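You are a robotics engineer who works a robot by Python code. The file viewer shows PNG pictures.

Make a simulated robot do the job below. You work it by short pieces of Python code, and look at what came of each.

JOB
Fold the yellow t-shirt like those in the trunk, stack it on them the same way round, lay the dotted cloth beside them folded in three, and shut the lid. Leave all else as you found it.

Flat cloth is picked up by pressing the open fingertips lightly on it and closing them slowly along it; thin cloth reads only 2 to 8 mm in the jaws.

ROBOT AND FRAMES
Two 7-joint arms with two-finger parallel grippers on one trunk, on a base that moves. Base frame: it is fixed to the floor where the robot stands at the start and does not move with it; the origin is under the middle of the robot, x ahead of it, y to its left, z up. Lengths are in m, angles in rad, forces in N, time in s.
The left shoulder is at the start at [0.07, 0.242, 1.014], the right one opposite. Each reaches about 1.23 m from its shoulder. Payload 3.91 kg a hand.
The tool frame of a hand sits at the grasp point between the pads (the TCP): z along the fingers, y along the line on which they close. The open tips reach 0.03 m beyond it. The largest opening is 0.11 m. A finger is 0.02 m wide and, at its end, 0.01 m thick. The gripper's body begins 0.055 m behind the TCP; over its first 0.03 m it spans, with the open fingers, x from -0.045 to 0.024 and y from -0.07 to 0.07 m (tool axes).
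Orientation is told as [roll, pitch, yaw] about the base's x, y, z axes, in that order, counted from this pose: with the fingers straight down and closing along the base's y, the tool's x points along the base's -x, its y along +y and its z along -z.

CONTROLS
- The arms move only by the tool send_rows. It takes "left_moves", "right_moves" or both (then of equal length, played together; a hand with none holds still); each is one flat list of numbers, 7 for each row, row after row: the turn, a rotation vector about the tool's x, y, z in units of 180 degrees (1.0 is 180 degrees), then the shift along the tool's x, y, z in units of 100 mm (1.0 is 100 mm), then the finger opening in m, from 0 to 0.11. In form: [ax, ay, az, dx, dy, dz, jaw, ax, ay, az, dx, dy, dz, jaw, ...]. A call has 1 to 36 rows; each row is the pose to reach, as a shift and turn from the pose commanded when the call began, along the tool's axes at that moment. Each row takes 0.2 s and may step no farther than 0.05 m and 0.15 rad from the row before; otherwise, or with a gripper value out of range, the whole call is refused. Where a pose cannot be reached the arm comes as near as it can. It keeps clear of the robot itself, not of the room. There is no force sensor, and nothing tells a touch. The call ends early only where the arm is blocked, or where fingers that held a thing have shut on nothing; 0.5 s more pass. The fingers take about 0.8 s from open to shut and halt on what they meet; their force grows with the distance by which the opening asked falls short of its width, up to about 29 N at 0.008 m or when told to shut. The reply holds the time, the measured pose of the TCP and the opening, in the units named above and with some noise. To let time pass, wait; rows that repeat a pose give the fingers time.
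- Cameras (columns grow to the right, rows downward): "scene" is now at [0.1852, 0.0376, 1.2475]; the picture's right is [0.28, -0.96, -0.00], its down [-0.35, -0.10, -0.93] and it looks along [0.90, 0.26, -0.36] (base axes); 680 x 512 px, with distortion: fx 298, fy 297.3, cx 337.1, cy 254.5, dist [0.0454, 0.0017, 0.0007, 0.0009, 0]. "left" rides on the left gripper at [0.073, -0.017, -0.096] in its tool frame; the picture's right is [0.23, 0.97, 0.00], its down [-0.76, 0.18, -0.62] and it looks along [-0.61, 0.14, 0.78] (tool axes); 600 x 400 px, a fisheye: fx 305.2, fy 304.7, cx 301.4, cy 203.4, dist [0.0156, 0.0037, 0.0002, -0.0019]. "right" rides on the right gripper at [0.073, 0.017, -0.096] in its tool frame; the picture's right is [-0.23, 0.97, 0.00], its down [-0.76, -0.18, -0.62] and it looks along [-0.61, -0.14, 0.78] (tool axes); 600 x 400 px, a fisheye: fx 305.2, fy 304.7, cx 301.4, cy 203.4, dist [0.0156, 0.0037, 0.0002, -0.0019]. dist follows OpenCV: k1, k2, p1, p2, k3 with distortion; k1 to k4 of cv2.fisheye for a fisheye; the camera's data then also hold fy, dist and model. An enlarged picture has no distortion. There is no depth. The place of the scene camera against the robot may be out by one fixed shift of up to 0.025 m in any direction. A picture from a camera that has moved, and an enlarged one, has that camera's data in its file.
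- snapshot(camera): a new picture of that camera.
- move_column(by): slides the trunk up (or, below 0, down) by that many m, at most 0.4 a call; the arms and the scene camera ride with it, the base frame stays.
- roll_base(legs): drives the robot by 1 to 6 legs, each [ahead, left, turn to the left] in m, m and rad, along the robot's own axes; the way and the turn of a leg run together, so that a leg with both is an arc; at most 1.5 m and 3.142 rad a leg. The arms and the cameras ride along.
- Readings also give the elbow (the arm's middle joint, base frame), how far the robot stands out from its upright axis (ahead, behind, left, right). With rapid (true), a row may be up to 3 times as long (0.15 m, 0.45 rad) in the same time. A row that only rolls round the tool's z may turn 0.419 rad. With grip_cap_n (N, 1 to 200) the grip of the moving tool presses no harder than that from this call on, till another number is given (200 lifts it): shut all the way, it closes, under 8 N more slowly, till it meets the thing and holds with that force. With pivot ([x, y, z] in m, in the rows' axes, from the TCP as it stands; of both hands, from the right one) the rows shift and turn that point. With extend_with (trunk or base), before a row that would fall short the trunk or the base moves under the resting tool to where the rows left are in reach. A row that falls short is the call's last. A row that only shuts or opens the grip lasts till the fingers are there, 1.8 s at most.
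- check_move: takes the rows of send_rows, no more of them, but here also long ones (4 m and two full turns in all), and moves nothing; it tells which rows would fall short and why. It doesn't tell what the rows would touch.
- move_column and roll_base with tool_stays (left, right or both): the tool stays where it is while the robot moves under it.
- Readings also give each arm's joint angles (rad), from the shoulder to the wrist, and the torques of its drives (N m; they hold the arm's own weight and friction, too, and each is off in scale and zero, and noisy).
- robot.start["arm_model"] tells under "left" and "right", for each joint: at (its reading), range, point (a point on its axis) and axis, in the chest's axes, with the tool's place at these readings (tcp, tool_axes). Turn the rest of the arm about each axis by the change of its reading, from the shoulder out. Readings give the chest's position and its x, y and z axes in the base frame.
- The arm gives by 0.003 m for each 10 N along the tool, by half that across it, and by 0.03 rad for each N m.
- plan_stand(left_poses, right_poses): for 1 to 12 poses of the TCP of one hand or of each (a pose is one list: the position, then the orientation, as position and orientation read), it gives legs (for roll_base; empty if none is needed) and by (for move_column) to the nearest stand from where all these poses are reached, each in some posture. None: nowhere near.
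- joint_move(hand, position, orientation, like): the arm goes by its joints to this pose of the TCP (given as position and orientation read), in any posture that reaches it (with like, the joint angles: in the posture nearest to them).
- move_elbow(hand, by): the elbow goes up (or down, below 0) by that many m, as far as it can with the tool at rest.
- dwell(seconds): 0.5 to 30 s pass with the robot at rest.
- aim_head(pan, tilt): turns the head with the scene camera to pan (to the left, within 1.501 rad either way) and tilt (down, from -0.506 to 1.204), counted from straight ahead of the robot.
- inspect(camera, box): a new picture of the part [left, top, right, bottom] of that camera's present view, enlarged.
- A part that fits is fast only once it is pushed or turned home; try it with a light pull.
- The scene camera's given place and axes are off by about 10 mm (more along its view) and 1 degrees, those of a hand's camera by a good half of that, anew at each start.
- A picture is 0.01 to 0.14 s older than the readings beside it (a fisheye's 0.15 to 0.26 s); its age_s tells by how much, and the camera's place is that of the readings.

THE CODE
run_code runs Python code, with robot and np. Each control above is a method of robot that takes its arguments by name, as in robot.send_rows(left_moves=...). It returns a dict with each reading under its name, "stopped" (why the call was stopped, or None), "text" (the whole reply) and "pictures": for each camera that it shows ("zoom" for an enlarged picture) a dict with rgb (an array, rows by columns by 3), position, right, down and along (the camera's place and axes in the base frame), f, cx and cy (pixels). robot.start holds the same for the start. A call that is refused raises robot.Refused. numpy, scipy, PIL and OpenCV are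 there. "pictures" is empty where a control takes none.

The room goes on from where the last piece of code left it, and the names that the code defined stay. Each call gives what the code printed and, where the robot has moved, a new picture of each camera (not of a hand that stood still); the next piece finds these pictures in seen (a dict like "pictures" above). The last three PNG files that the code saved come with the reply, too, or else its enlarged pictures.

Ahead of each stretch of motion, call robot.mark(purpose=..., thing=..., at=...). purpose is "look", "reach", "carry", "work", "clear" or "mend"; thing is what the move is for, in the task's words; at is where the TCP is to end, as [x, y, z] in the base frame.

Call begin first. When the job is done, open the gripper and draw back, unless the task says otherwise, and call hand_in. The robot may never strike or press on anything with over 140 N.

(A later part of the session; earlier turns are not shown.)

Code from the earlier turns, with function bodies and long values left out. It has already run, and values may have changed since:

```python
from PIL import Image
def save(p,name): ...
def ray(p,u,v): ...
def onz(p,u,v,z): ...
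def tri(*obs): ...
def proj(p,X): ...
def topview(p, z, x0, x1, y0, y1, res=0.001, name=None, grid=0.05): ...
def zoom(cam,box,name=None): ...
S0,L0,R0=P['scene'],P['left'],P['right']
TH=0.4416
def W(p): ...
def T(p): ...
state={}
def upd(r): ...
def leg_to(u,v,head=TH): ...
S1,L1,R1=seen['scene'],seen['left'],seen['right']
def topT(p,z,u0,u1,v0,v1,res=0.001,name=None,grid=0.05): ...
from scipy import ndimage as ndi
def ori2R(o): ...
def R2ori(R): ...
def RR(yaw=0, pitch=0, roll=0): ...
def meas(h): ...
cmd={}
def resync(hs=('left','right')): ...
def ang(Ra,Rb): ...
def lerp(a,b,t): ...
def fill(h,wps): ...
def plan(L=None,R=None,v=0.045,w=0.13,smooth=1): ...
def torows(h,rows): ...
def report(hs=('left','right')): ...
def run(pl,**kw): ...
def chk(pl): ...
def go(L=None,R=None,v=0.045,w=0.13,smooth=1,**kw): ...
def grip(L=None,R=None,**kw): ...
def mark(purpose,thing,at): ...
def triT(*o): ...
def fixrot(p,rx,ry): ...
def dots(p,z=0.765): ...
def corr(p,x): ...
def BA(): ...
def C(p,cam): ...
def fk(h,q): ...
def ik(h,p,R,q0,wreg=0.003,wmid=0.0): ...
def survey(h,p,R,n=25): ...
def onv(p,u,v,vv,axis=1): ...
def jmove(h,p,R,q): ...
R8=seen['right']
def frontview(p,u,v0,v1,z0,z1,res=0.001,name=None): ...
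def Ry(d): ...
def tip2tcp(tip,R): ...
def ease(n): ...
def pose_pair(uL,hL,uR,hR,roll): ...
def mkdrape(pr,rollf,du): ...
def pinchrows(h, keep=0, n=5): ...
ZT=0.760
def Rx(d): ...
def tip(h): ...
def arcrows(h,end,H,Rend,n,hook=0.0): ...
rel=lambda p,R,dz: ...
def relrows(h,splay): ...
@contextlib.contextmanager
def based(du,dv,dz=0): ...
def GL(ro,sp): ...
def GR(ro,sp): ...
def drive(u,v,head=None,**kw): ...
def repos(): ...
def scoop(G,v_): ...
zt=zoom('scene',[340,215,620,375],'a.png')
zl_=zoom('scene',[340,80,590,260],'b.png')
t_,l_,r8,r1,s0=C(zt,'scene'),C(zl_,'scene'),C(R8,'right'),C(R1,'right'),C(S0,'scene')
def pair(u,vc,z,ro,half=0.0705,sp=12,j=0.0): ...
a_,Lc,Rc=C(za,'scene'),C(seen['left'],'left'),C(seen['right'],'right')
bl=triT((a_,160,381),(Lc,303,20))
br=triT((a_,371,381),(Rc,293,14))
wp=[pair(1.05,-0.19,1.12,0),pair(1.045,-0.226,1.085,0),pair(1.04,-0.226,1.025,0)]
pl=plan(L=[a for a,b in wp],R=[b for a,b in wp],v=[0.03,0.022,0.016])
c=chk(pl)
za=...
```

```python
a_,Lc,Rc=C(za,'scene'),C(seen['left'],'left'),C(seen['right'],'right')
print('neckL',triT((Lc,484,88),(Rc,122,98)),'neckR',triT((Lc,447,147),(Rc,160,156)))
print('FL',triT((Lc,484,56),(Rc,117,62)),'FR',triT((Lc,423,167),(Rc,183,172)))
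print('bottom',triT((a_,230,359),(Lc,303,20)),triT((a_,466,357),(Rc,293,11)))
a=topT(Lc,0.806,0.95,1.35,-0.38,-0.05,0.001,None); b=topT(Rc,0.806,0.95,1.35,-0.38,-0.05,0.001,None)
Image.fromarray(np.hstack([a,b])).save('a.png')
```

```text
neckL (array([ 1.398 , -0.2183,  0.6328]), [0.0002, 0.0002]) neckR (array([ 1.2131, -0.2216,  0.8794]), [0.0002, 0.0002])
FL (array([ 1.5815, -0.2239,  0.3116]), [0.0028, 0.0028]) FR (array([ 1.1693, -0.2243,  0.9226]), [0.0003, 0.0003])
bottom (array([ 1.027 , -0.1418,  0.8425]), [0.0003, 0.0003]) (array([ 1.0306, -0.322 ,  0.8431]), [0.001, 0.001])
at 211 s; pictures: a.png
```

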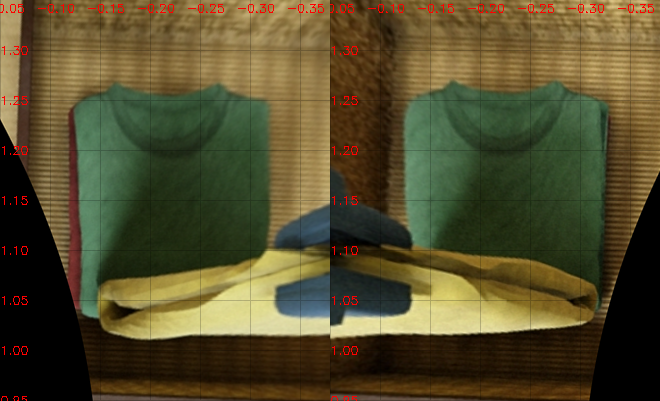

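```python
vc=-0.219
wp=[pair(1.053,vc,1.008,2),pair(1.058,vc,0.996,4)]
for ph in (15,28,40,52,63,73,82):
    rr=0.183-0.009*np.sin(np.radians(ph*180/82))-0.003*ph/82
    wp.append(pair(1.044+rr*np.sin(np.radians(ph)),vc,0.812+rr*np.cos(np.radians(ph)),min(25,4+ph*0.45)))
pl=plan(L=[a for a,b in wp],R=[b for a,b in wp],v=0.018,w=0.1)
print(wp[-1][0][0],wp[-1][1][0])
c=chk(pl)
if 'every row' in c['text']:
    mark('carry','yellow t-shirt',wp[-1][0][0]); r=run(pl)
    za=zoom('scene',[330,210,510,360],'a.png')
```

```text
[ 1.23464974 -0.14226265  0.86364624] [ 1.23464974 -0.29573735  0.86364624]
16 rows: every row is in reach
left [ 1.2338 -0.1437  0.864 ] rpy [-25.5 -10.6 -84.8] w 0.0077 err mm [-0.8 -1.5  0.4] 0.005 q [1.353, 0.073, -1.524, 0.862, 1.831, -1.597, -0.749] elb [0.93 0.23 1.11]
right [ 1.2348 -0.2961  0.8636] rpy [ 25.5 -11.   85.1] w 0.0074 err mm [ 0.1 -0.4 -0. ] 0.005 q [1.248, 0.593, -1.321, 1.105, 1.691, -1.775, -1.016] elb [ 0.84 -0.53  1.09]
at 214 s; pictures: scene, right, left, a.png
```

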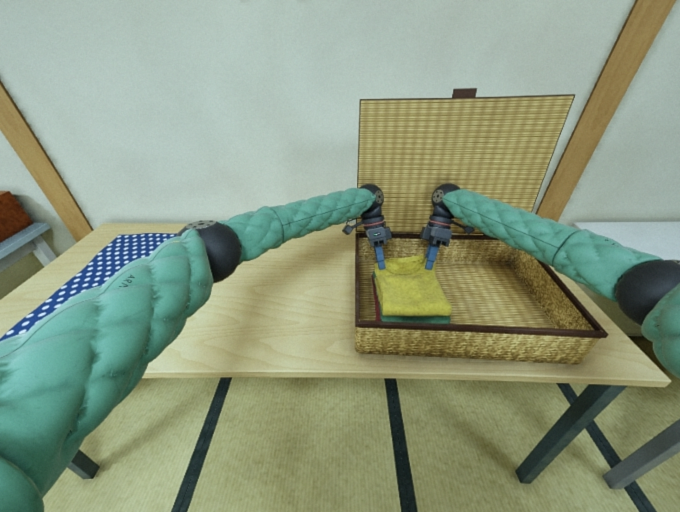

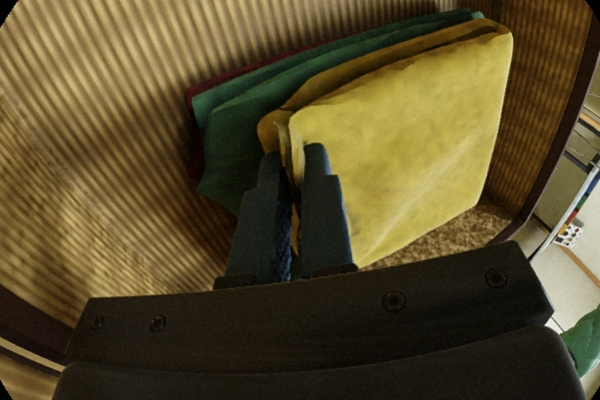

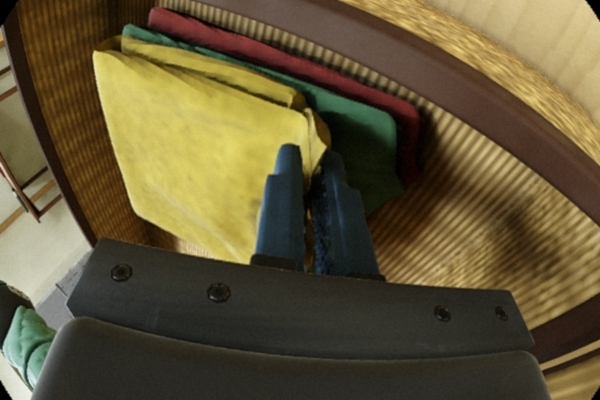

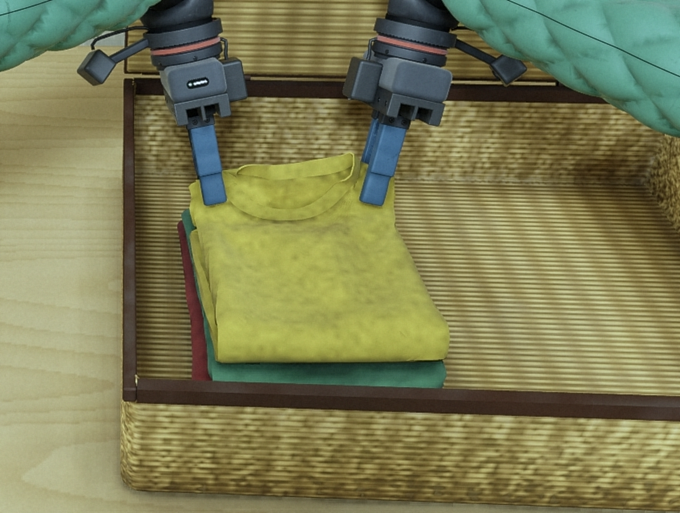

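```python
seq=[(1.227,0.837,22,0.018),(1.234,0.837,17,0.028),(1.246,0.836,10,0.03),(1.260,0.835,3,0.03),(1.274,0.835,-4,0.03),(1.286,0.840,-10,0.03),(1.292,0.856,-14,0.03),(1.288,0.885,-14,0.03),(1.272,0.925,-12,0.035),(1.25,0.965,-10,0.04)]
wp=[pair(u,vc,z,ro,j=j) for u,z,ro,j in seq]
pl={'left':[a for a,b in wp],'right':[b for a,b in wp]}
c=chk(pl)
if 'every row' in c['text']:
    mark('clear','yellow t-shirt',wp[-1][0][0]); r=run(pl)
    za=zoom('scene',[345,230,485,340],'a.png')
```

```text
10 rows: every row is in reach
left [ 1.2427 -0.1437  0.9956] rpy [ 10.3 -11.8 -92.2] w 0.04 err mm [-2.2 -1.4  1.7] 0.002 q [1.536, 0.251, -1.588, 1.332, 1.478, -1.262, -0.496] elb [0.93 0.32 1.21]
right [ 1.2426 -0.2952  0.9949] rpy [-10.3 -11.9  92.1] w 0.0405 err mm [-2.3  0.5  1. ] 0.002 q [1.319, 0.791, -1.26, 1.524, 1.431, -1.415, -0.899] elb [ 0.79 -0.62  1.14]
at 218 s; pictures: scene, right, left, a.png
```

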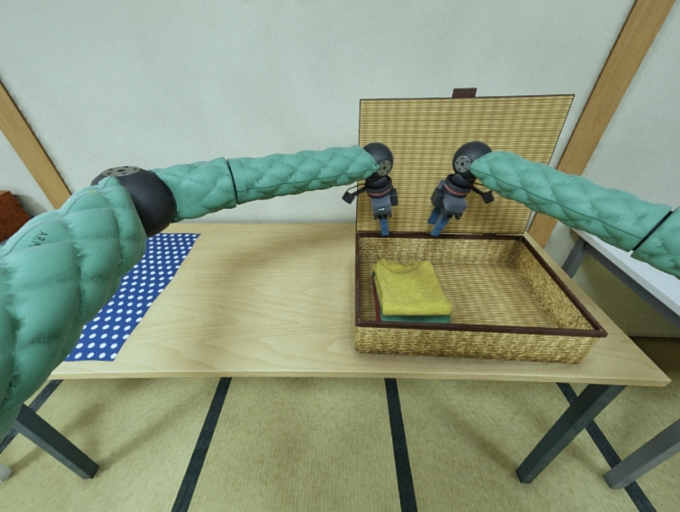

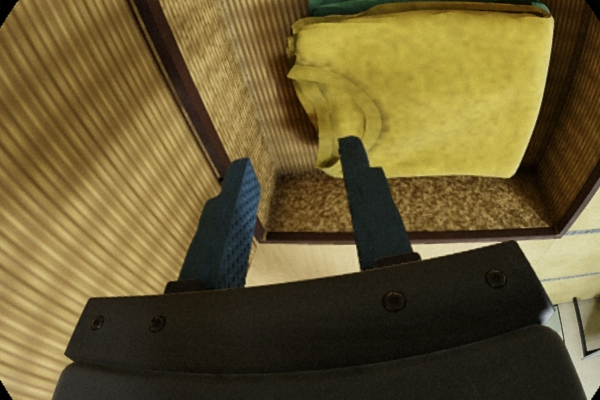

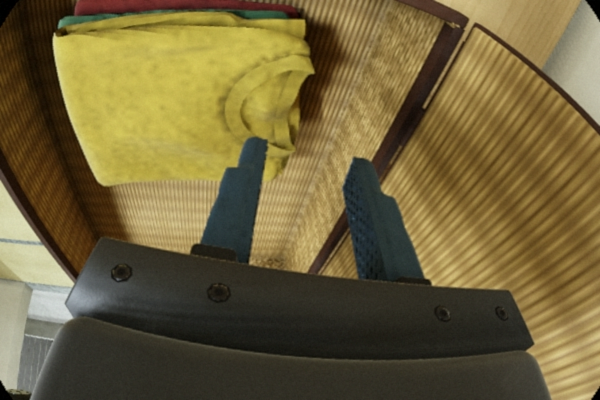

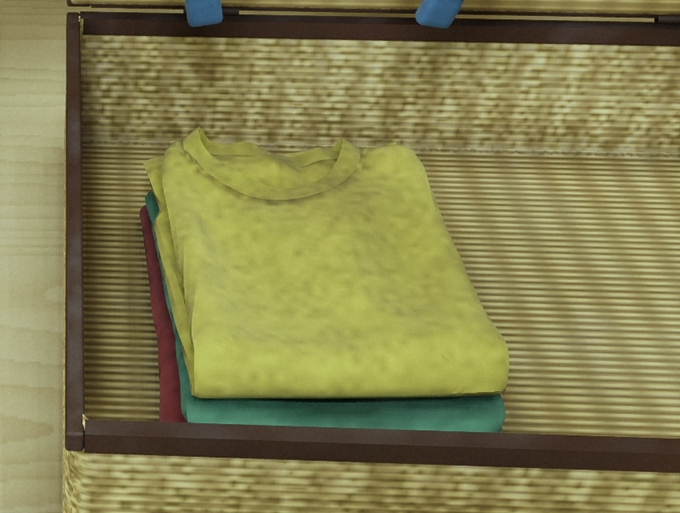

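```python
a_,Lc,Rc=C(za,'scene'),C(seen['left'],'left'),C(seen['right'],'right')
zb=zoom('left',[30,0,340,200],'a.png'); zc=zoom('right',[270,0,570,200],'b.png')
print('neckL',triT((a_,199,128),(Lc,314,72)),'neckR',triT((a_,340,139),(Rc,286,76)))
print('near L',triT((a_,196,375),(Lc,54,38)),'near R',triT((a_,507,355),(Rc,553,18)))
print('front neck',triT((a_,280,199),(Lc,226,113),(Rc,384,117)))
a=topT(Lc,0.832,0.95,1.35,-0.38,-0.05,0.001,None); b=topT(Rc,0.832,0.95,1.35,-0.38,-0.05,0.001,None);c_=topT(a_,0.832,0.95,1.35,-0.38,-0.05,0.001,None)
Image.fromarray(np.hstack([a,b,c_])).save('c.png')
```

```text
neckL (array([ 1.2756, -0.1636,  0.8401]), [0.0009, 0.0009]) neckR (array([ 1.2825, -0.2663,  0.8269]), [0.0008, 0.0008])
near L (array([ 1.049 , -0.1376,  0.8342]), [0.0014, 0.0014]) near R (array([ 1.0563, -0.3155,  0.8435]), [0.0006, 0.0006])
front neck (array([ 1.203 , -0.2135,  0.8359]), [0.0036, 0.0027, 0.0035])
at 218 s; pictures: a.png, b.png, c.png
```

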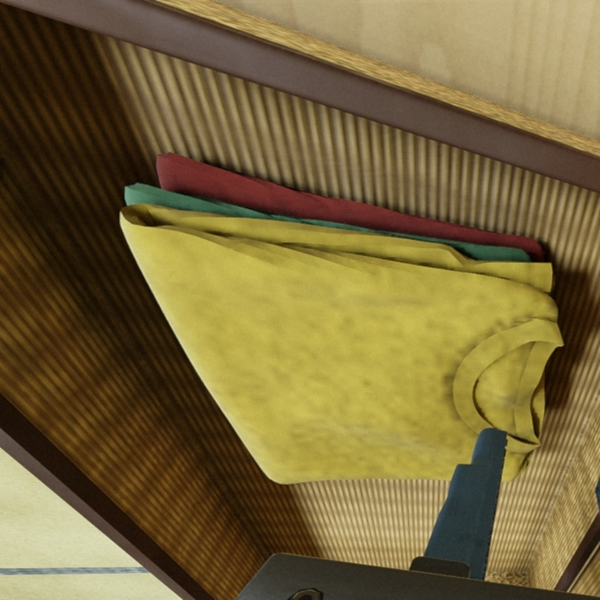

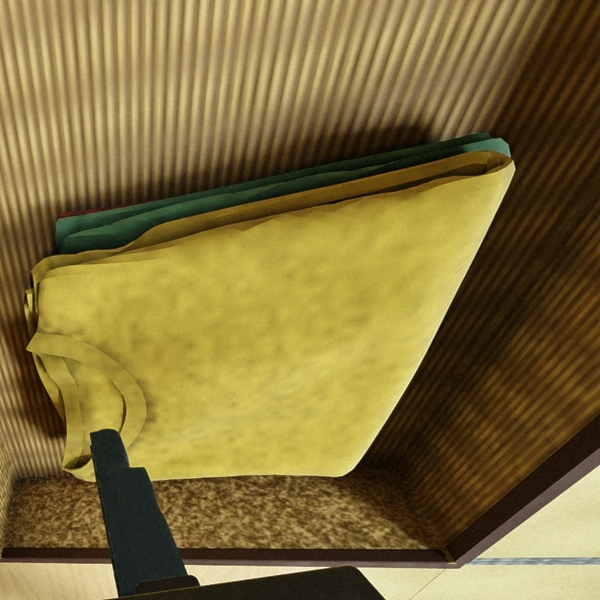

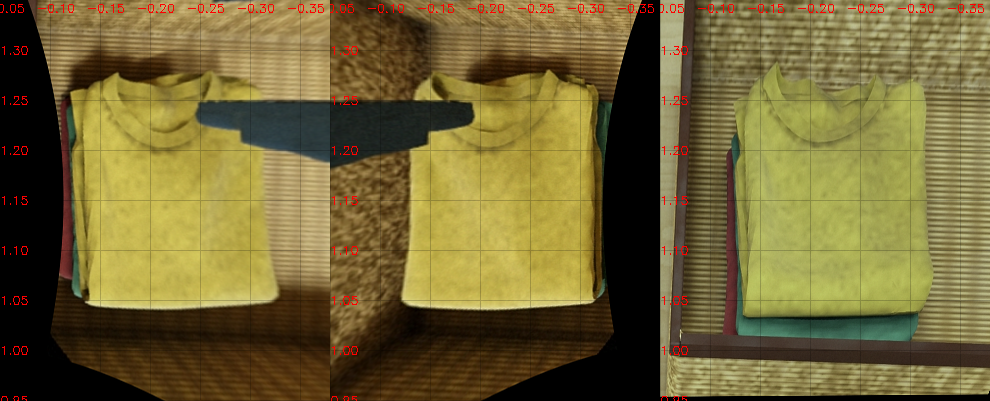

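```python
pl=plan(L=[([1.0,0.0,0.99],GL(-3,6),0.04),([0.80,0.125,0.93],GL(0,0),0.035)],R=[([1.0,-0.23,0.99],GR(-3,6),0.04),([0.80,-0.165,0.93],GR(0,0),0.035)],v=0.045)
c=chk(pl)
if 'every row' in c['text']:
    mark('reach','dotted cloth',[1.01,0.855,0.93]); r=run(pl)
    r=drive(0.535,0.712,TH); repos()
    r=upd(robot.aim_head(pan=0.0,tilt=0.85))
```

```text
12 rows: every row is in reach
left [0.7998 0.1232 0.9301] rpy [ -0.1  -0.3 -89.9] w 0.034 err mm [-0.2 -1.8  0.1] 0.006 q [1.504, 0.883, -1.775, 2.461, 1.337, -1.44, 0.03] elb [0.77 0.62 1.2 ]
right [ 0.8006 -0.1647  0.9294] rpy [ 0.2 -0.1 90. ] w 0.0346 err mm [ 0.6  0.3 -0.6] 0.004 q [1.182, 0.901, -1.429, 2.459, 1.285, -1.649, -0.044] elb [ 0.73 -0.66  1.1 ]
base [0.543 0.716 0.   ] 0.45
left [1.0101 0.8592 0.9306] rpy [  0.   -0.1 -89.6] w 0.034 err mm [-5.2 -7.1  0.6] 0.004 q [1.504, 0.881, -1.775, 2.461, 1.337, -1.443, 0.031] elb [0.98 1.36 1.2 ]
right [1.0128 0.5711 0.9294] rpy [ 0.1 -0.1 90.4] w 0.0346 err mm [-5.6 -5.2 -0.6] 0.005 q [1.182, 0.901, -1.429, 2.459, 1.285, -1.649, -0.044] elb [0.95 0.08 1.1 ]
at 228 s; pictures: scene, right, left
```

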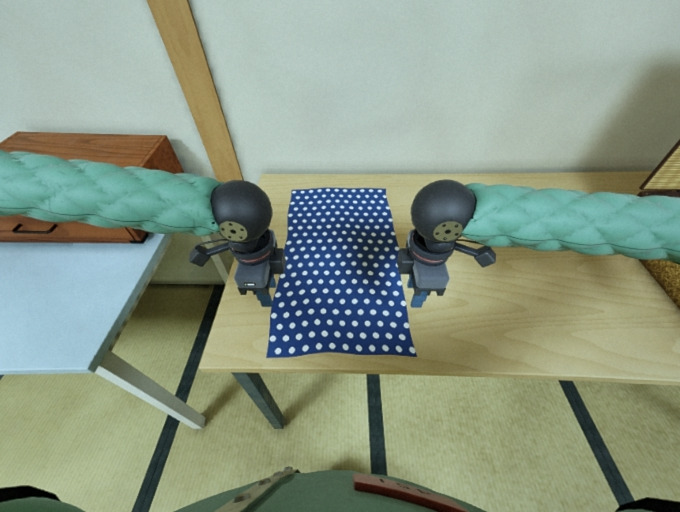

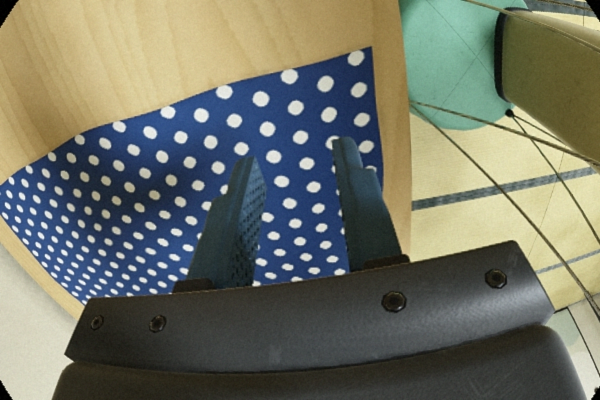

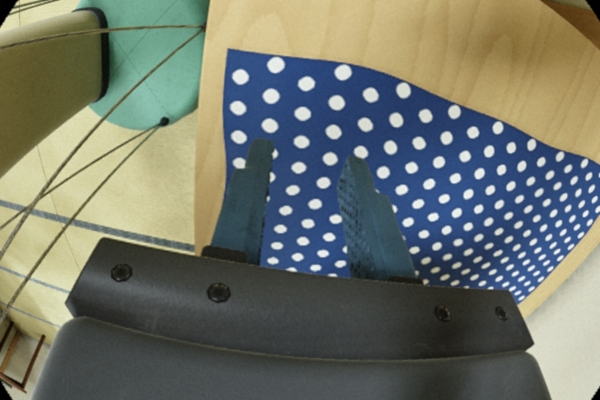

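```python
za=zoom('scene',[235,170,445,380],'a.png')
a_,Lc,Rc=C(za,'scene'),C(seen['left'],'left'),C(seen['right'],'right')
print('NL',T(onz(Lc,227,48,ZT+.001)).round(4),'NR',T(onz(Rc,372,46,ZT+.001)).round(4))
ims=[topT(p,ZT+.001,0.88,1.68,0.5,0.93,0.001,None) for p in (Lc,a_,Rc)]
Image.fromarray(np.hstack(ims)).save('b.png')
```

```text
NL [0.9369 0.8786 0.761 ] NR [0.9441 0.551  0.761 ]
at 228 s; pictures: a.png, b.png
```

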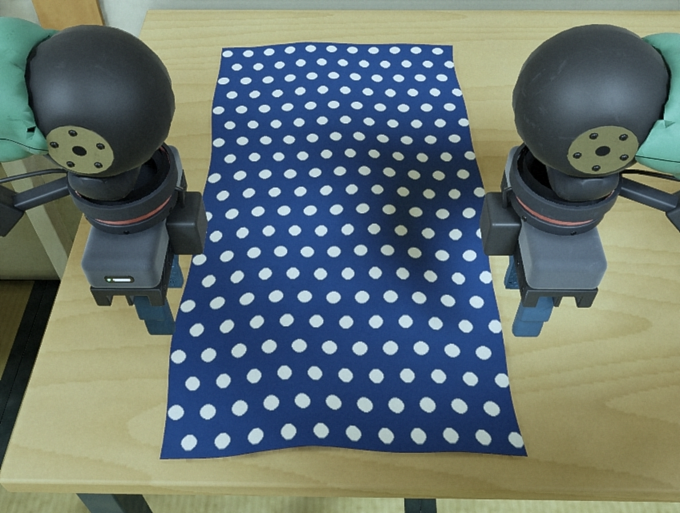

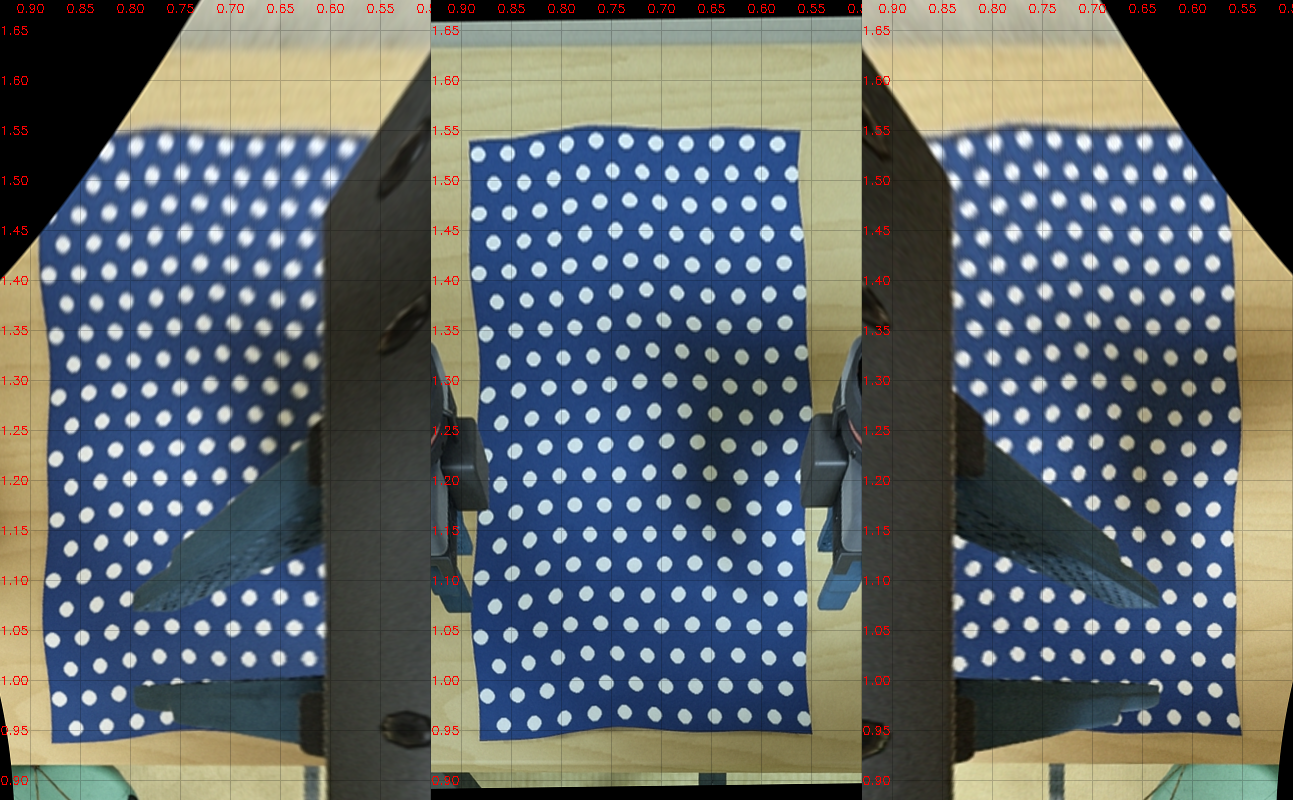

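```python
RLg,RRg=Ry(-2.5)@RR(-89),Ry(-2.5)@RR(91)
gL=tip2tcp([0.948,0.860,ZT-0.001],RLg); gR=tip2tcp([0.955,0.570,ZT-0.001],RRg)
pl=plan(L=[(gL+[0.005,0,0.05],RLg,0.03),(gL+[0,0,0.012],RLg,0.03),(gL,RLg,0.03)],R=[(gR+[0.005,0,0.05],RRg,0.03),(gR+[0,0,0.012],RRg,0.03),(gR,RRg,0.03)],v=[0.035,0.02,0.006])
c=chk(pl)
if 'every row' in c['text']:
    mark('reach','dotted cloth',gL); r=run(pl)
    save(r['pictures']['left'],'a.png'); save(r['pictures']['right'],'b.png')
    mark('work','dotted cloth',gL)
    r=run({'left':pinchrows('left',0.5),'right':pinchrows('right',-0.5)})
```

```text
8 rows: every row is in reach
left [0.9468 0.8604 0.791 ] rpy [  2.4  -0.1 -89.3] w 0.031 err mm [0.1 0.4 2. ] 0.006 q [1.274, 0.853, -1.946, 2.463, 0.923, -1.375, 0.159] elb [0.97 1.35 1.1 ]
right [0.9521 0.5696 0.7913] rpy [-2.4  0.  90.8] w 0.0315 err mm [-1.6 -0.4  2.3] 0.004 q [0.963, 0.909, -1.606, 2.459, 0.888, -1.539, -0.014] elb [0.91 0.07 1.02]
Traceback (most recent call last):
  File "code96", line 8, in <module>
    save(r['pictures']['left'],'a.png'); save(r['pictures']['right'],'b.png')
         ~~~~~~~~~~~~~^^^^^^^^
KeyError: 'left'
at 230 s; pictures: scene, right, left
```

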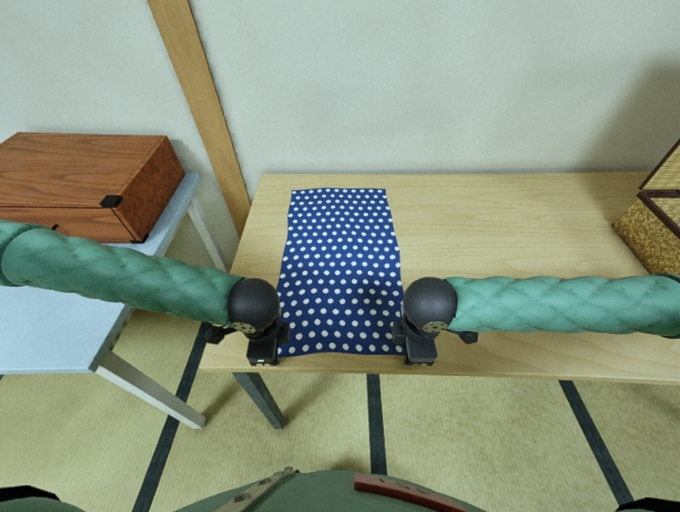

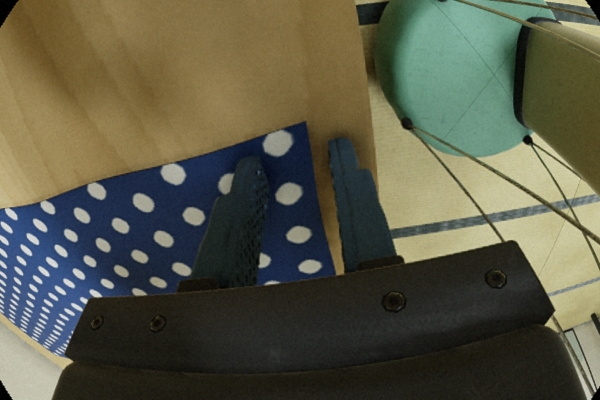

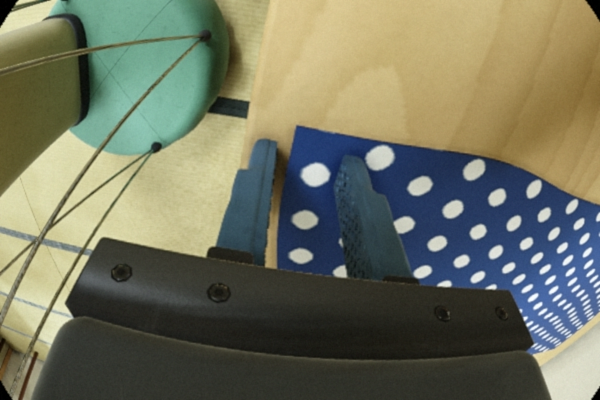

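```python
mark('work','dotted cloth',gL)
r=run({'left':pinchrows('left',0.5),'right':pinchrows('right',-0.5)})
```

```text
left [0.9536 0.8598 0.7914] rpy [  2.4  -0.2 -89.4] w 0.0068 err mm [-0.6 -0.3  2.1] 0.008 q [1.279, 0.853, -1.941, 2.452, 0.934, -1.37, 0.145] elb [0.97 1.34 1.11]
right [0.9595 0.5694 0.7927] rpy [-2.2 -0.1 90.8] w 0.0013 err mm [-1.7 -0.8  3.4] 0.007 q [0.972, 0.909, -1.597, 2.447, 0.906, -1.536, -0.026] elb [0.91 0.07 1.02]
at 232 s; pictures: scene, right, left
```

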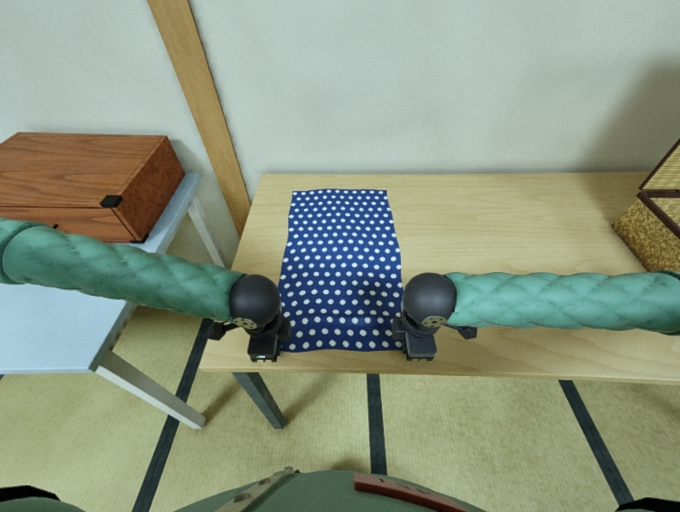

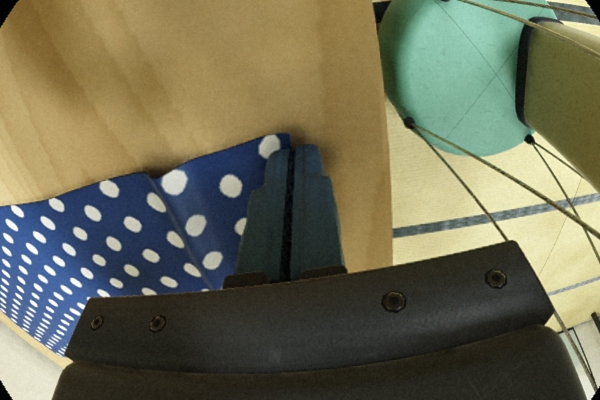

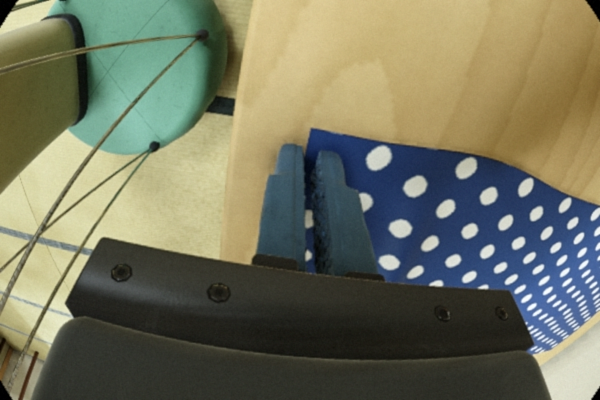

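```python
zb=zoom('left',[240,100,440,290],'a.png'); zc=zoom('right',[130,100,350,290],'b.png'); za=zoom('scene',[260,290,430,375],'c.png')
print(state['left_width'],state['right_width'])
```

```text
0.0068 0.0013
at 232 s; pictures: a.png, b.png, c.png
```

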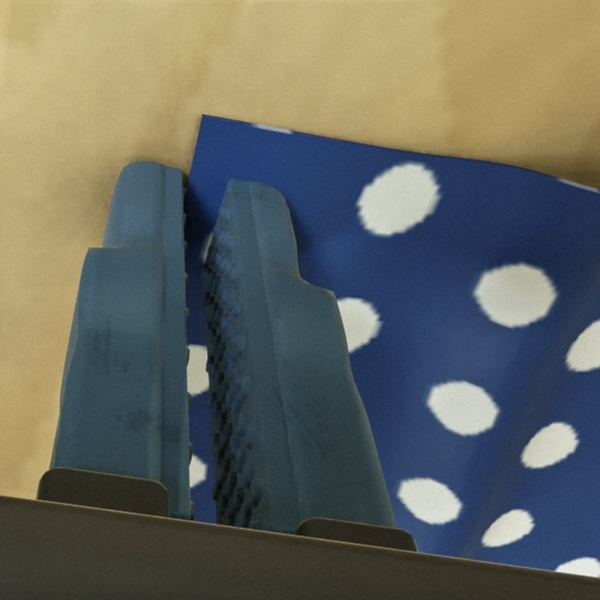

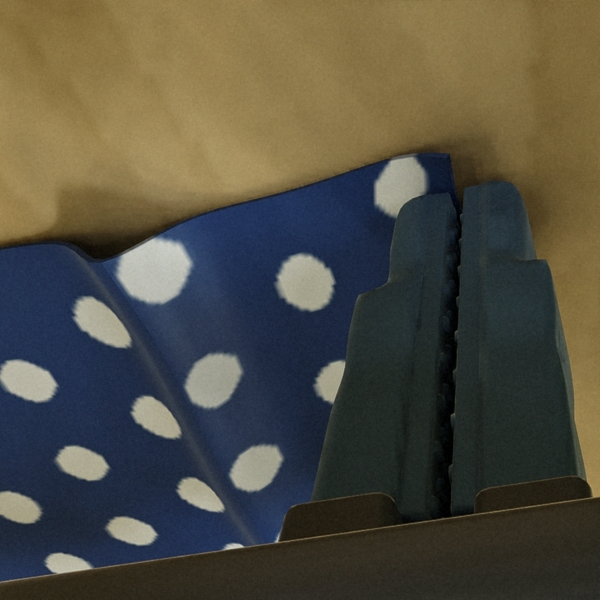

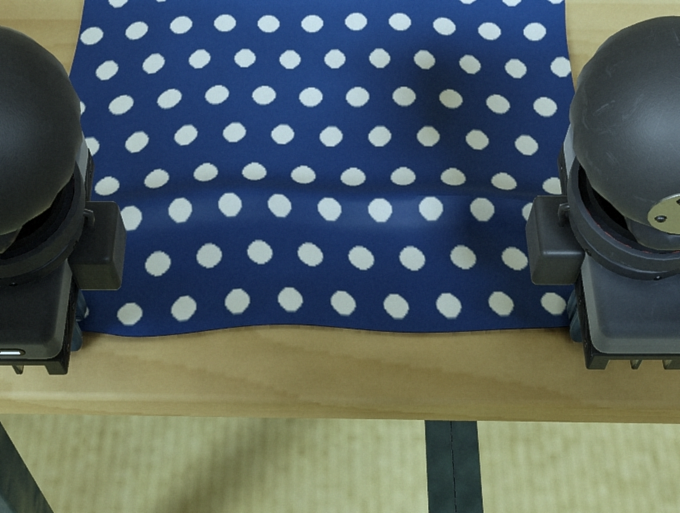

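```python
RLg,RRg=Ry(0.5)@RR(-89),Ry(0.5)@RR(91)
gL=tip2tcp([0.969,0.860,ZT-0.0015],RLg); gR=tip2tcp([0.979,0.570,ZT-0.0015],RRg)
def redo(h,g,R_):
    p,R0_,_=cmd[h]; return [(p+[0,0,0.012],R0_,0.012),((p+g)/2+[0,0,0.016],R_,0.03),(g+[0,0,0.014],R_,0.046),(g+[0,0,0.007],R_,0.046),(g,R_,0.046)]
mark('mend','dotted cloth',gL)
r=run({'left':redo('left',gL,RLg),'right':redo('right',gR,RRg)})
zb=zoom('left',[200,80,440,290],'a.png'); zc=zoom('right',[170,80,410,290],'b.png')
r=run({'left':pinchrows('left',0.0,7),'right':pinchrows('right',0.0,7)})
```

```text
left [0.969  0.8601 0.7916] rpy [ -0.2  -0.2 -89.3] w 0.0455 err mm [-0.2  0.1  3.1] 0.008 q [1.3, 0.852, -1.932, 2.412, 1.014, -1.346, 0.096] elb [0.97 1.34 1.11]
right [0.9774 0.5695 0.792 ] rpy [ 0.4 -0.1 90.8] w 0.0457 err mm [-1.9 -0.5  3.5] 0.005 q [1.0, 0.902, -1.592, 2.402, 0.986, -1.518, -0.063] elb [0.92 0.07 1.03]
left [0.9697 0.8598 0.7916] rpy [ -0.2  -0.4 -89.4] w 0.0076 err mm [ 0.4 -0.2  3.1] 0.012 q [1.3, 0.853, -1.93, 2.412, 1.018, -1.342, 0.093] elb [0.97 1.35 1.11]
right [0.978  0.5699 0.7919] rpy [ 0.5  0.1 91. ] w 0.007 err mm [-1.3 -0.1  3.4] 0.002 q [1.002, 0.899, -1.592, 2.4, 0.988, -1.522, -0.065] elb [0.92 0.07 1.03]
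at 241 s; pictures: scene, right, left, a.png, b.png
```

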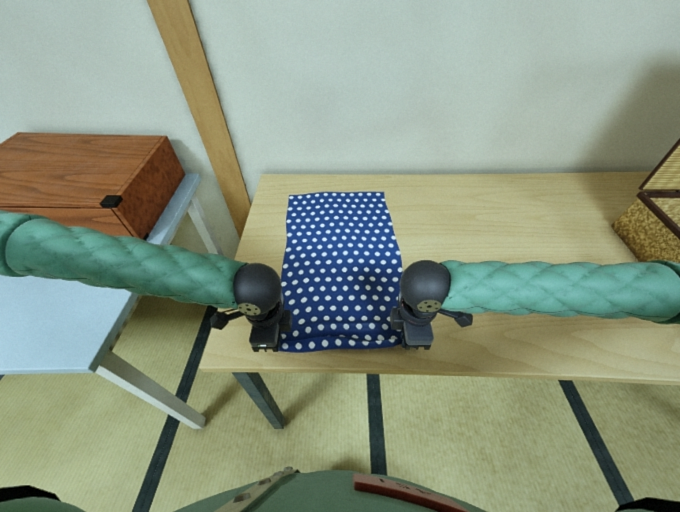

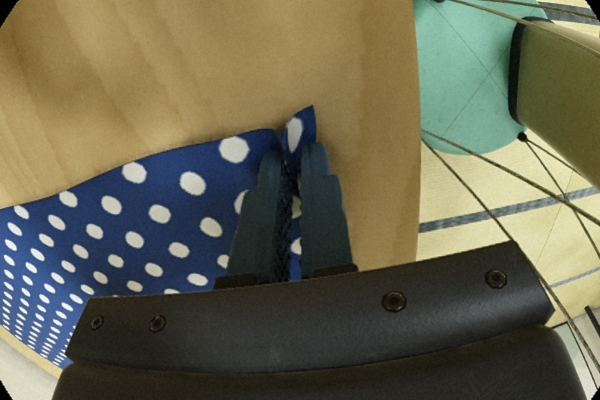

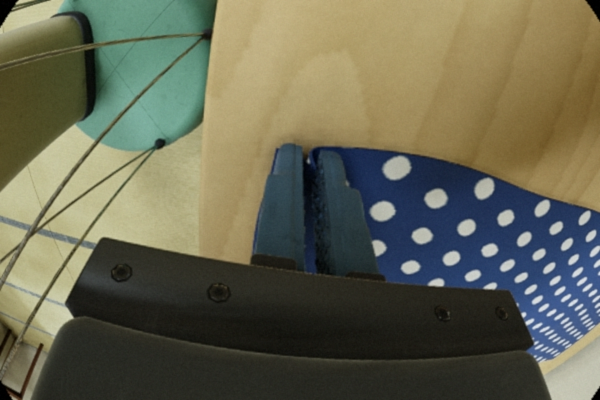

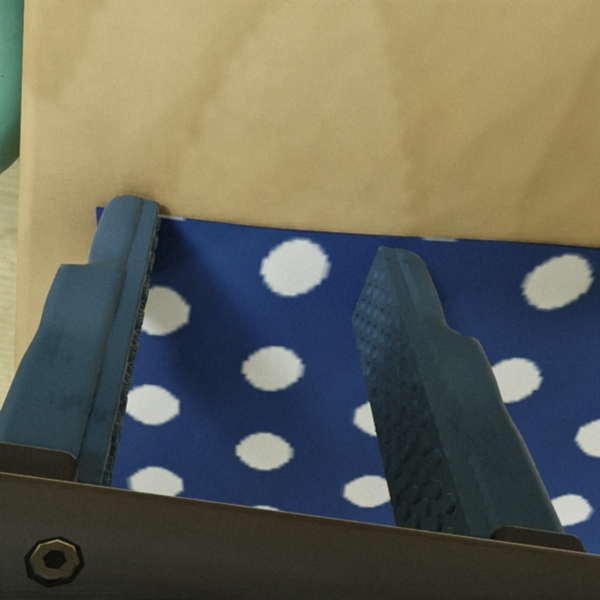

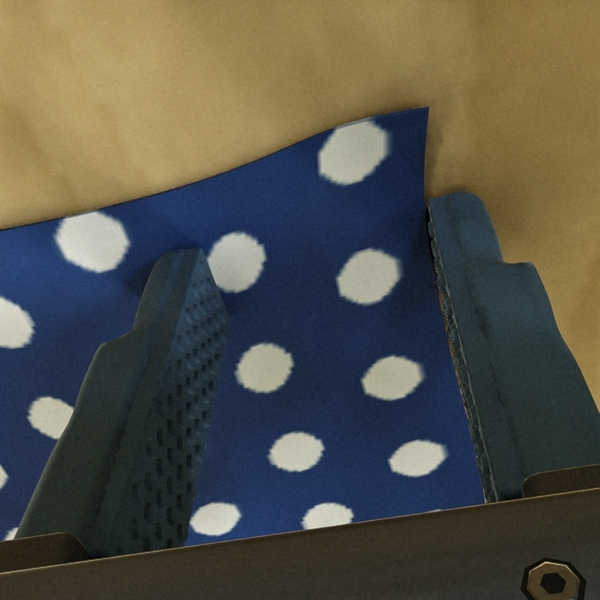

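```python
za=zoom('scene',[235,170,445,380],'a.png'); a_=C(za,'scene')
_=topT(a_,ZT+.001,0.88,1.6,0.5,0.95,0.001,'b.png')
def bluepoly(p,z,u0,u1,v0,v1):
    im=topT(p,z,u0,u1,v0,v1,0.001,None,0).astype(float)
    m=(im[...,2]>im[...,0]+30)&(im[...,2]>im[...,1]+20)
    m=ndi.binary_fill_holes(ndi.binary_closing(m,iterations=9)); m=ndi.binary_opening(m,iterations=3)
    lab,n=ndi.label(m); m=lab==(np.argmax(np.bincount(lab.ravel())[1:])+1)
    rr,cc=np.nonzero(m); U=u1-rr*0.001; V=v1-cc*0.001
    for nm,f in (('FL',U+V),('FR',U-V),('NL',-U+V),('NR',-U-V)):
        i=np.argmax(f); print(nm,round(U[i],3),round(V[i],3),end='; ')
    print('area',m.sum()*1e-6)
bluepoly(a_,ZT+.001,0.88,1.6,0.5,0.95)
```

```text
FL 1.511 0.895; FR 1.531 0.572; NL 0.958 0.854; NR 0.977 0.586; area 0.175514
at 241 s; pictures: a.png, b.png
```

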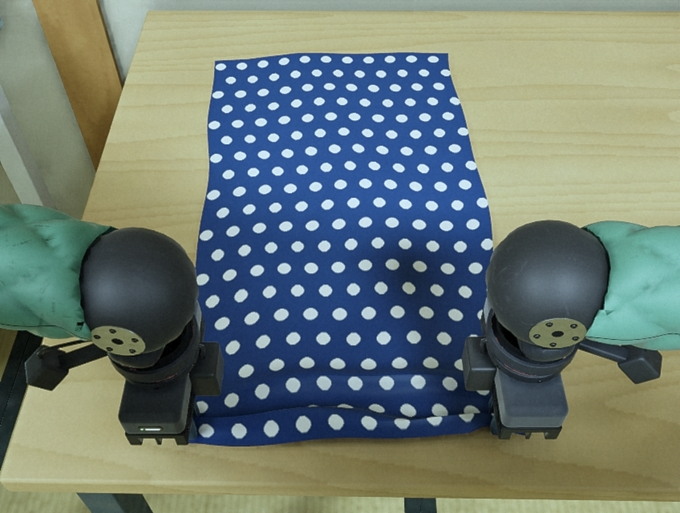

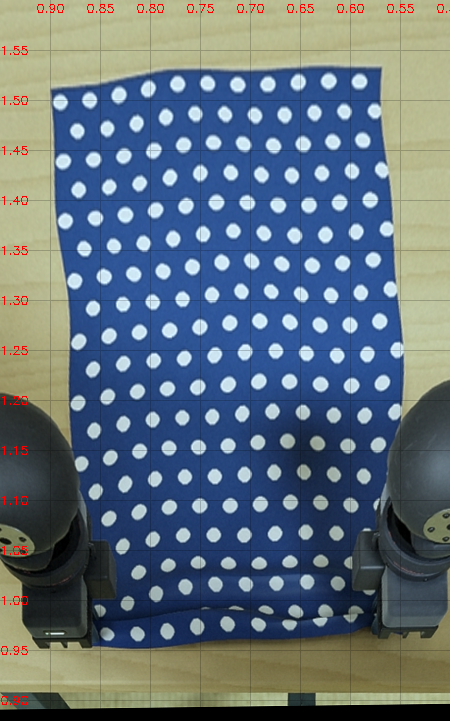

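```python
pl={'left':arcrows('left',[1.246,0.869,ZT+0.012],0.10,Ry(25)@RR(-87),16),'right':arcrows('right',[1.277,0.579,ZT+0.012],0.108,Ry(25)@RR(93),16)}
c=chk(pl)
if 'every row' in c['text']:
    mark('work','dotted cloth',pl['left'][-1][0]); r=run(pl)
    za=zoom('scene',[235,160,445,340],'a.png'); a_=C(za,'scene')
    _=topT(a_,ZT+.002,1.0,1.6,0.5,0.95,0.001,'b.png')
```

```text
16 rows: every row is in reach
left [1.259 0.869 0.799] rpy [-25.    1.  -87.4] w 0.002 err mm [ 0.3 -0.  -0.2] 0.006 q [1.384, 0.644, -1.775, 1.63, 1.759, -1.499, -0.564] elb [1.05 1.26 1.14]
right [1.2886 0.5777 0.8009] rpy [24.9 -1.2 92.6] w 0.0025 err mm [-1.1 -1.3  1.7] 0.002 q [1.171, 0.607, -1.447, 1.552, 1.588, -1.709, -0.672] elb [1.04 0.2  1.05]
at 245 s; pictures: scene, right, left, a.png, b.png
```

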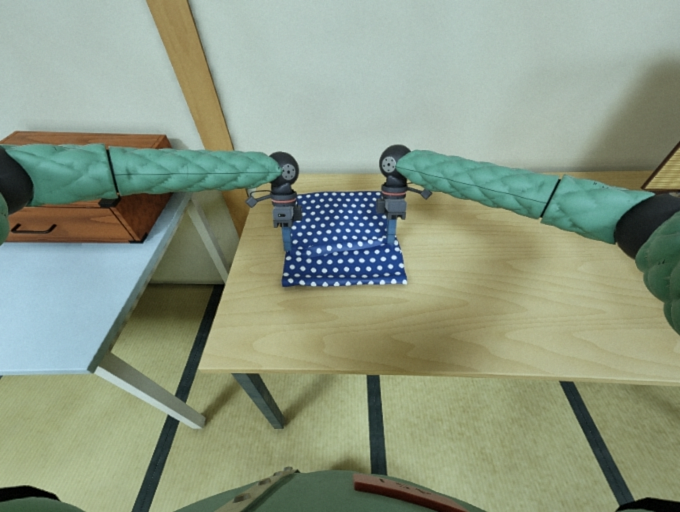

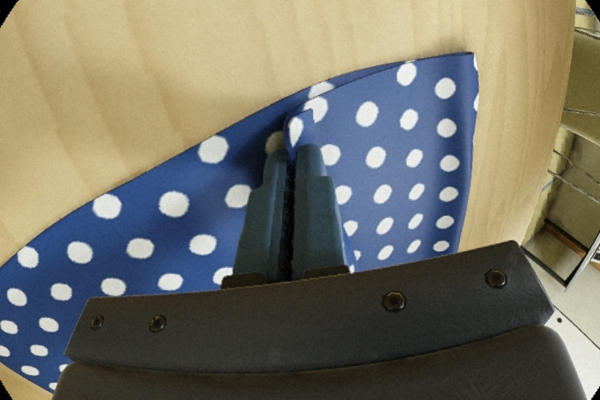

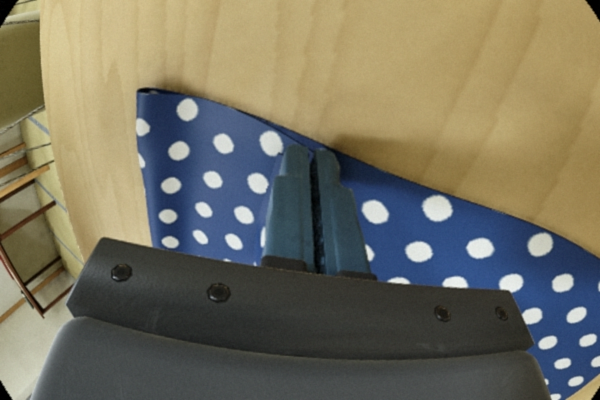

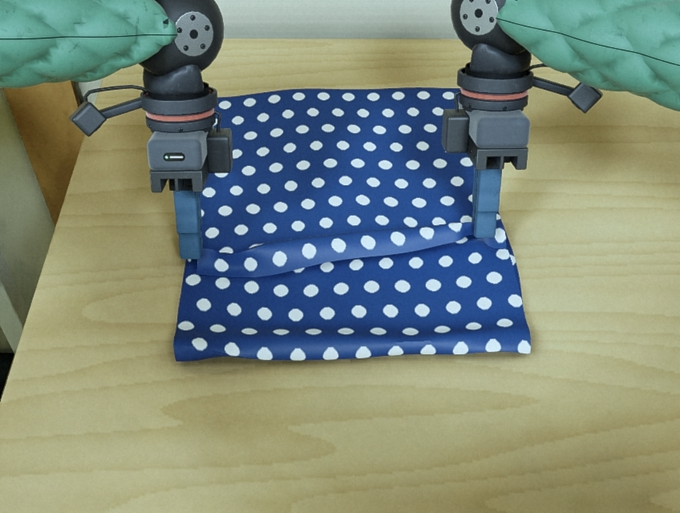

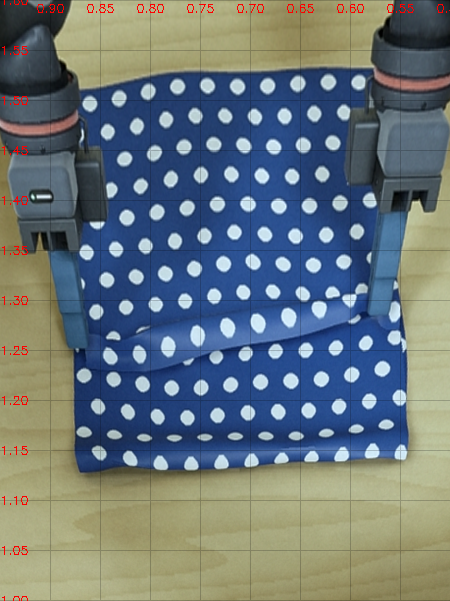

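```python
def brush(h,sg,yaw,ro0,ro1):
    t0=tip(h); rows=[]
    seq=((0.005,0.0,0.014),(0.011,0.001,0.026),(0.022,0.002,0.03),(0.037,0.002,0.03),(0.053,0.003,0.03),(0.068,0.006,0.03),(0.083,0.018,0.035))
    for i,(du,dz,j) in enumerate(seq):
        R_=Ry(ro0+(ro1-ro0)*(i+1)/len(seq))@RR(yaw); rows.append((tip2tcp(t0+[sg*du,0,dz],R_),R_,j))
    return rows
def chain(first,**kw):
    sv=dict(cmd)
    for h in first: cmd[h]=first[h][-1]
    p2=plan(**kw); cmd.update(sv); return {h:first[h]+p2[h] for h in first}
RLg,RRg=RR(-86),RR(93)
hL=np.array([1.492,0.876,ZT+0.08]); hR=np.array([1.513,0.592,ZT+0.08])
pl=chain({'left':brush('left',1,-87,25,12),'right':brush('right',1,93,25,12)},L=[([1.38,0.872,0.845],Ry(6)@RLg,0.046),(hL,RLg,0.046)],R=[([1.405,0.585,0.845],Ry(6)@RRg,0.046),(hR,RRg,0.046)],v=0.03)
c=chk(pl)
if 'every row' in c['text']:
    mark('clear','dotted cloth',hL); r=run(pl)
    za=zoom('scene',[235,160,445,340],'a.png'); a_=C(za,'scene')
    _=topT(a_,ZT+.002,1.0,1.6,0.5,0.95,0.001,'b.png')
```

```text
13 rows: every row is in reach
left [1.4924 0.8752 0.8407] rpy [ -0.2  -0.1 -86.3] w 0.0461 err mm [ 0.4 -0.8  0.7] 0.007 q [1.456, 0.48, -1.737, 1.22, 1.545, -1.323, -0.757] elb [1.1  1.18 1.16]
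right [1.5114 0.5885 0.8417] rpy [ 0.1 -0.1 92.9] w 0.0459 err mm [-1.6 -3.5  1.7] 0.003 q [1.3, 0.422, -1.436, 1.145, 1.332, -1.478, -0.902] elb [1.1  0.29 1.09]
at 248 s; pictures: scene, right, left, a.png, b.png
```

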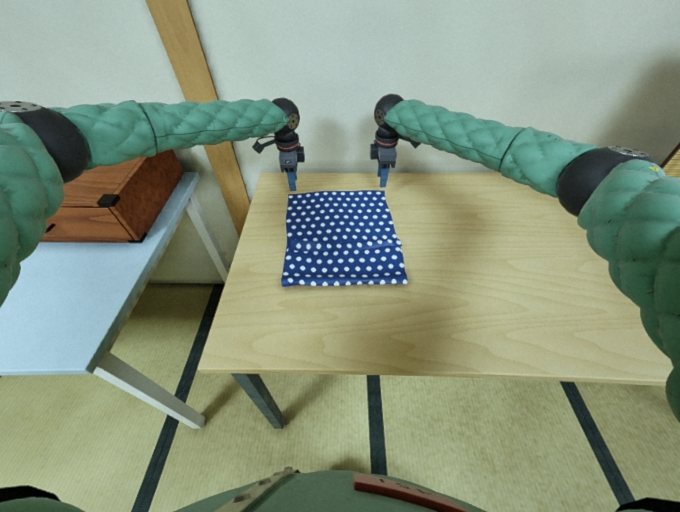

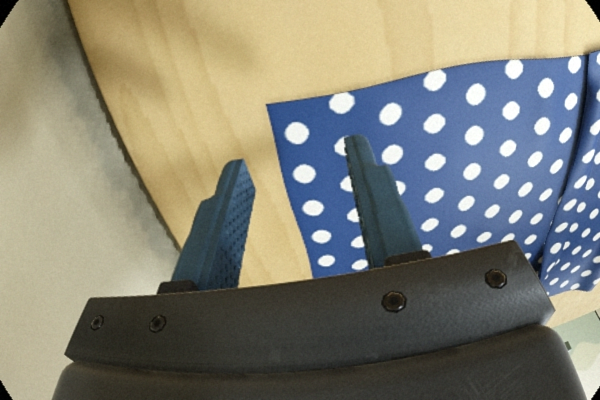

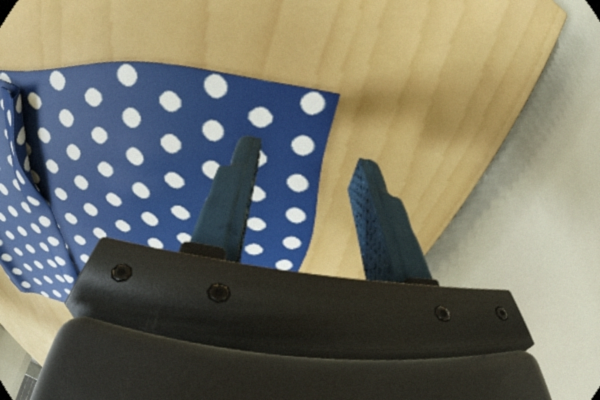

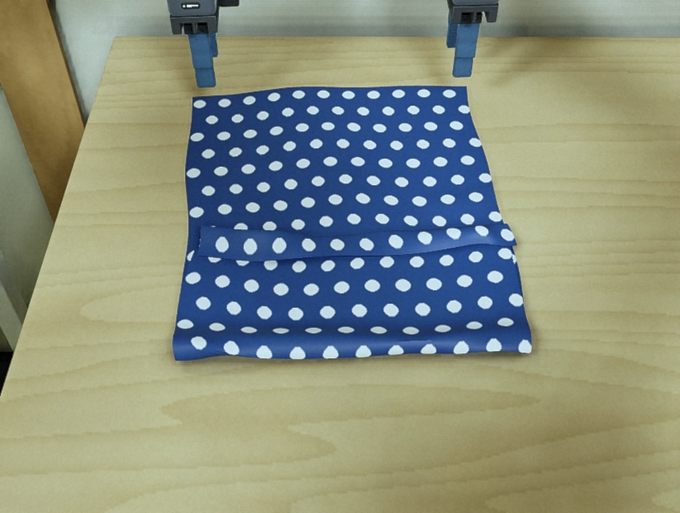

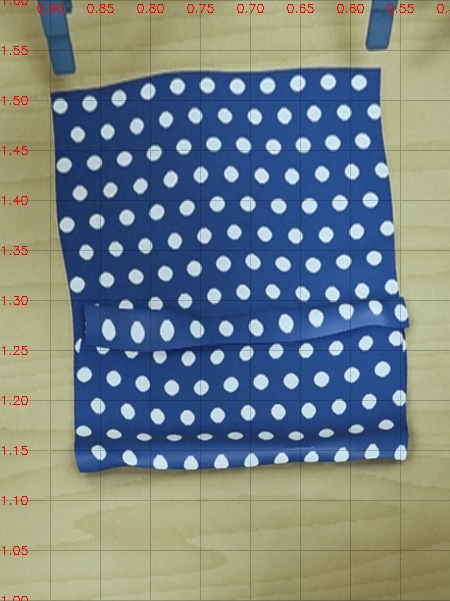

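```python
L17,R17=seen['left'],seen['right']
zb=zoom('left',[0,50,130,290],'a.png'); zc=zoom('right',[500,30,600,290],'b.png'); zd=zoom('scene',[275,220,415,295],'c.png')
```

```text
at 248 s; pictures: a.png, b.png, c.png
```

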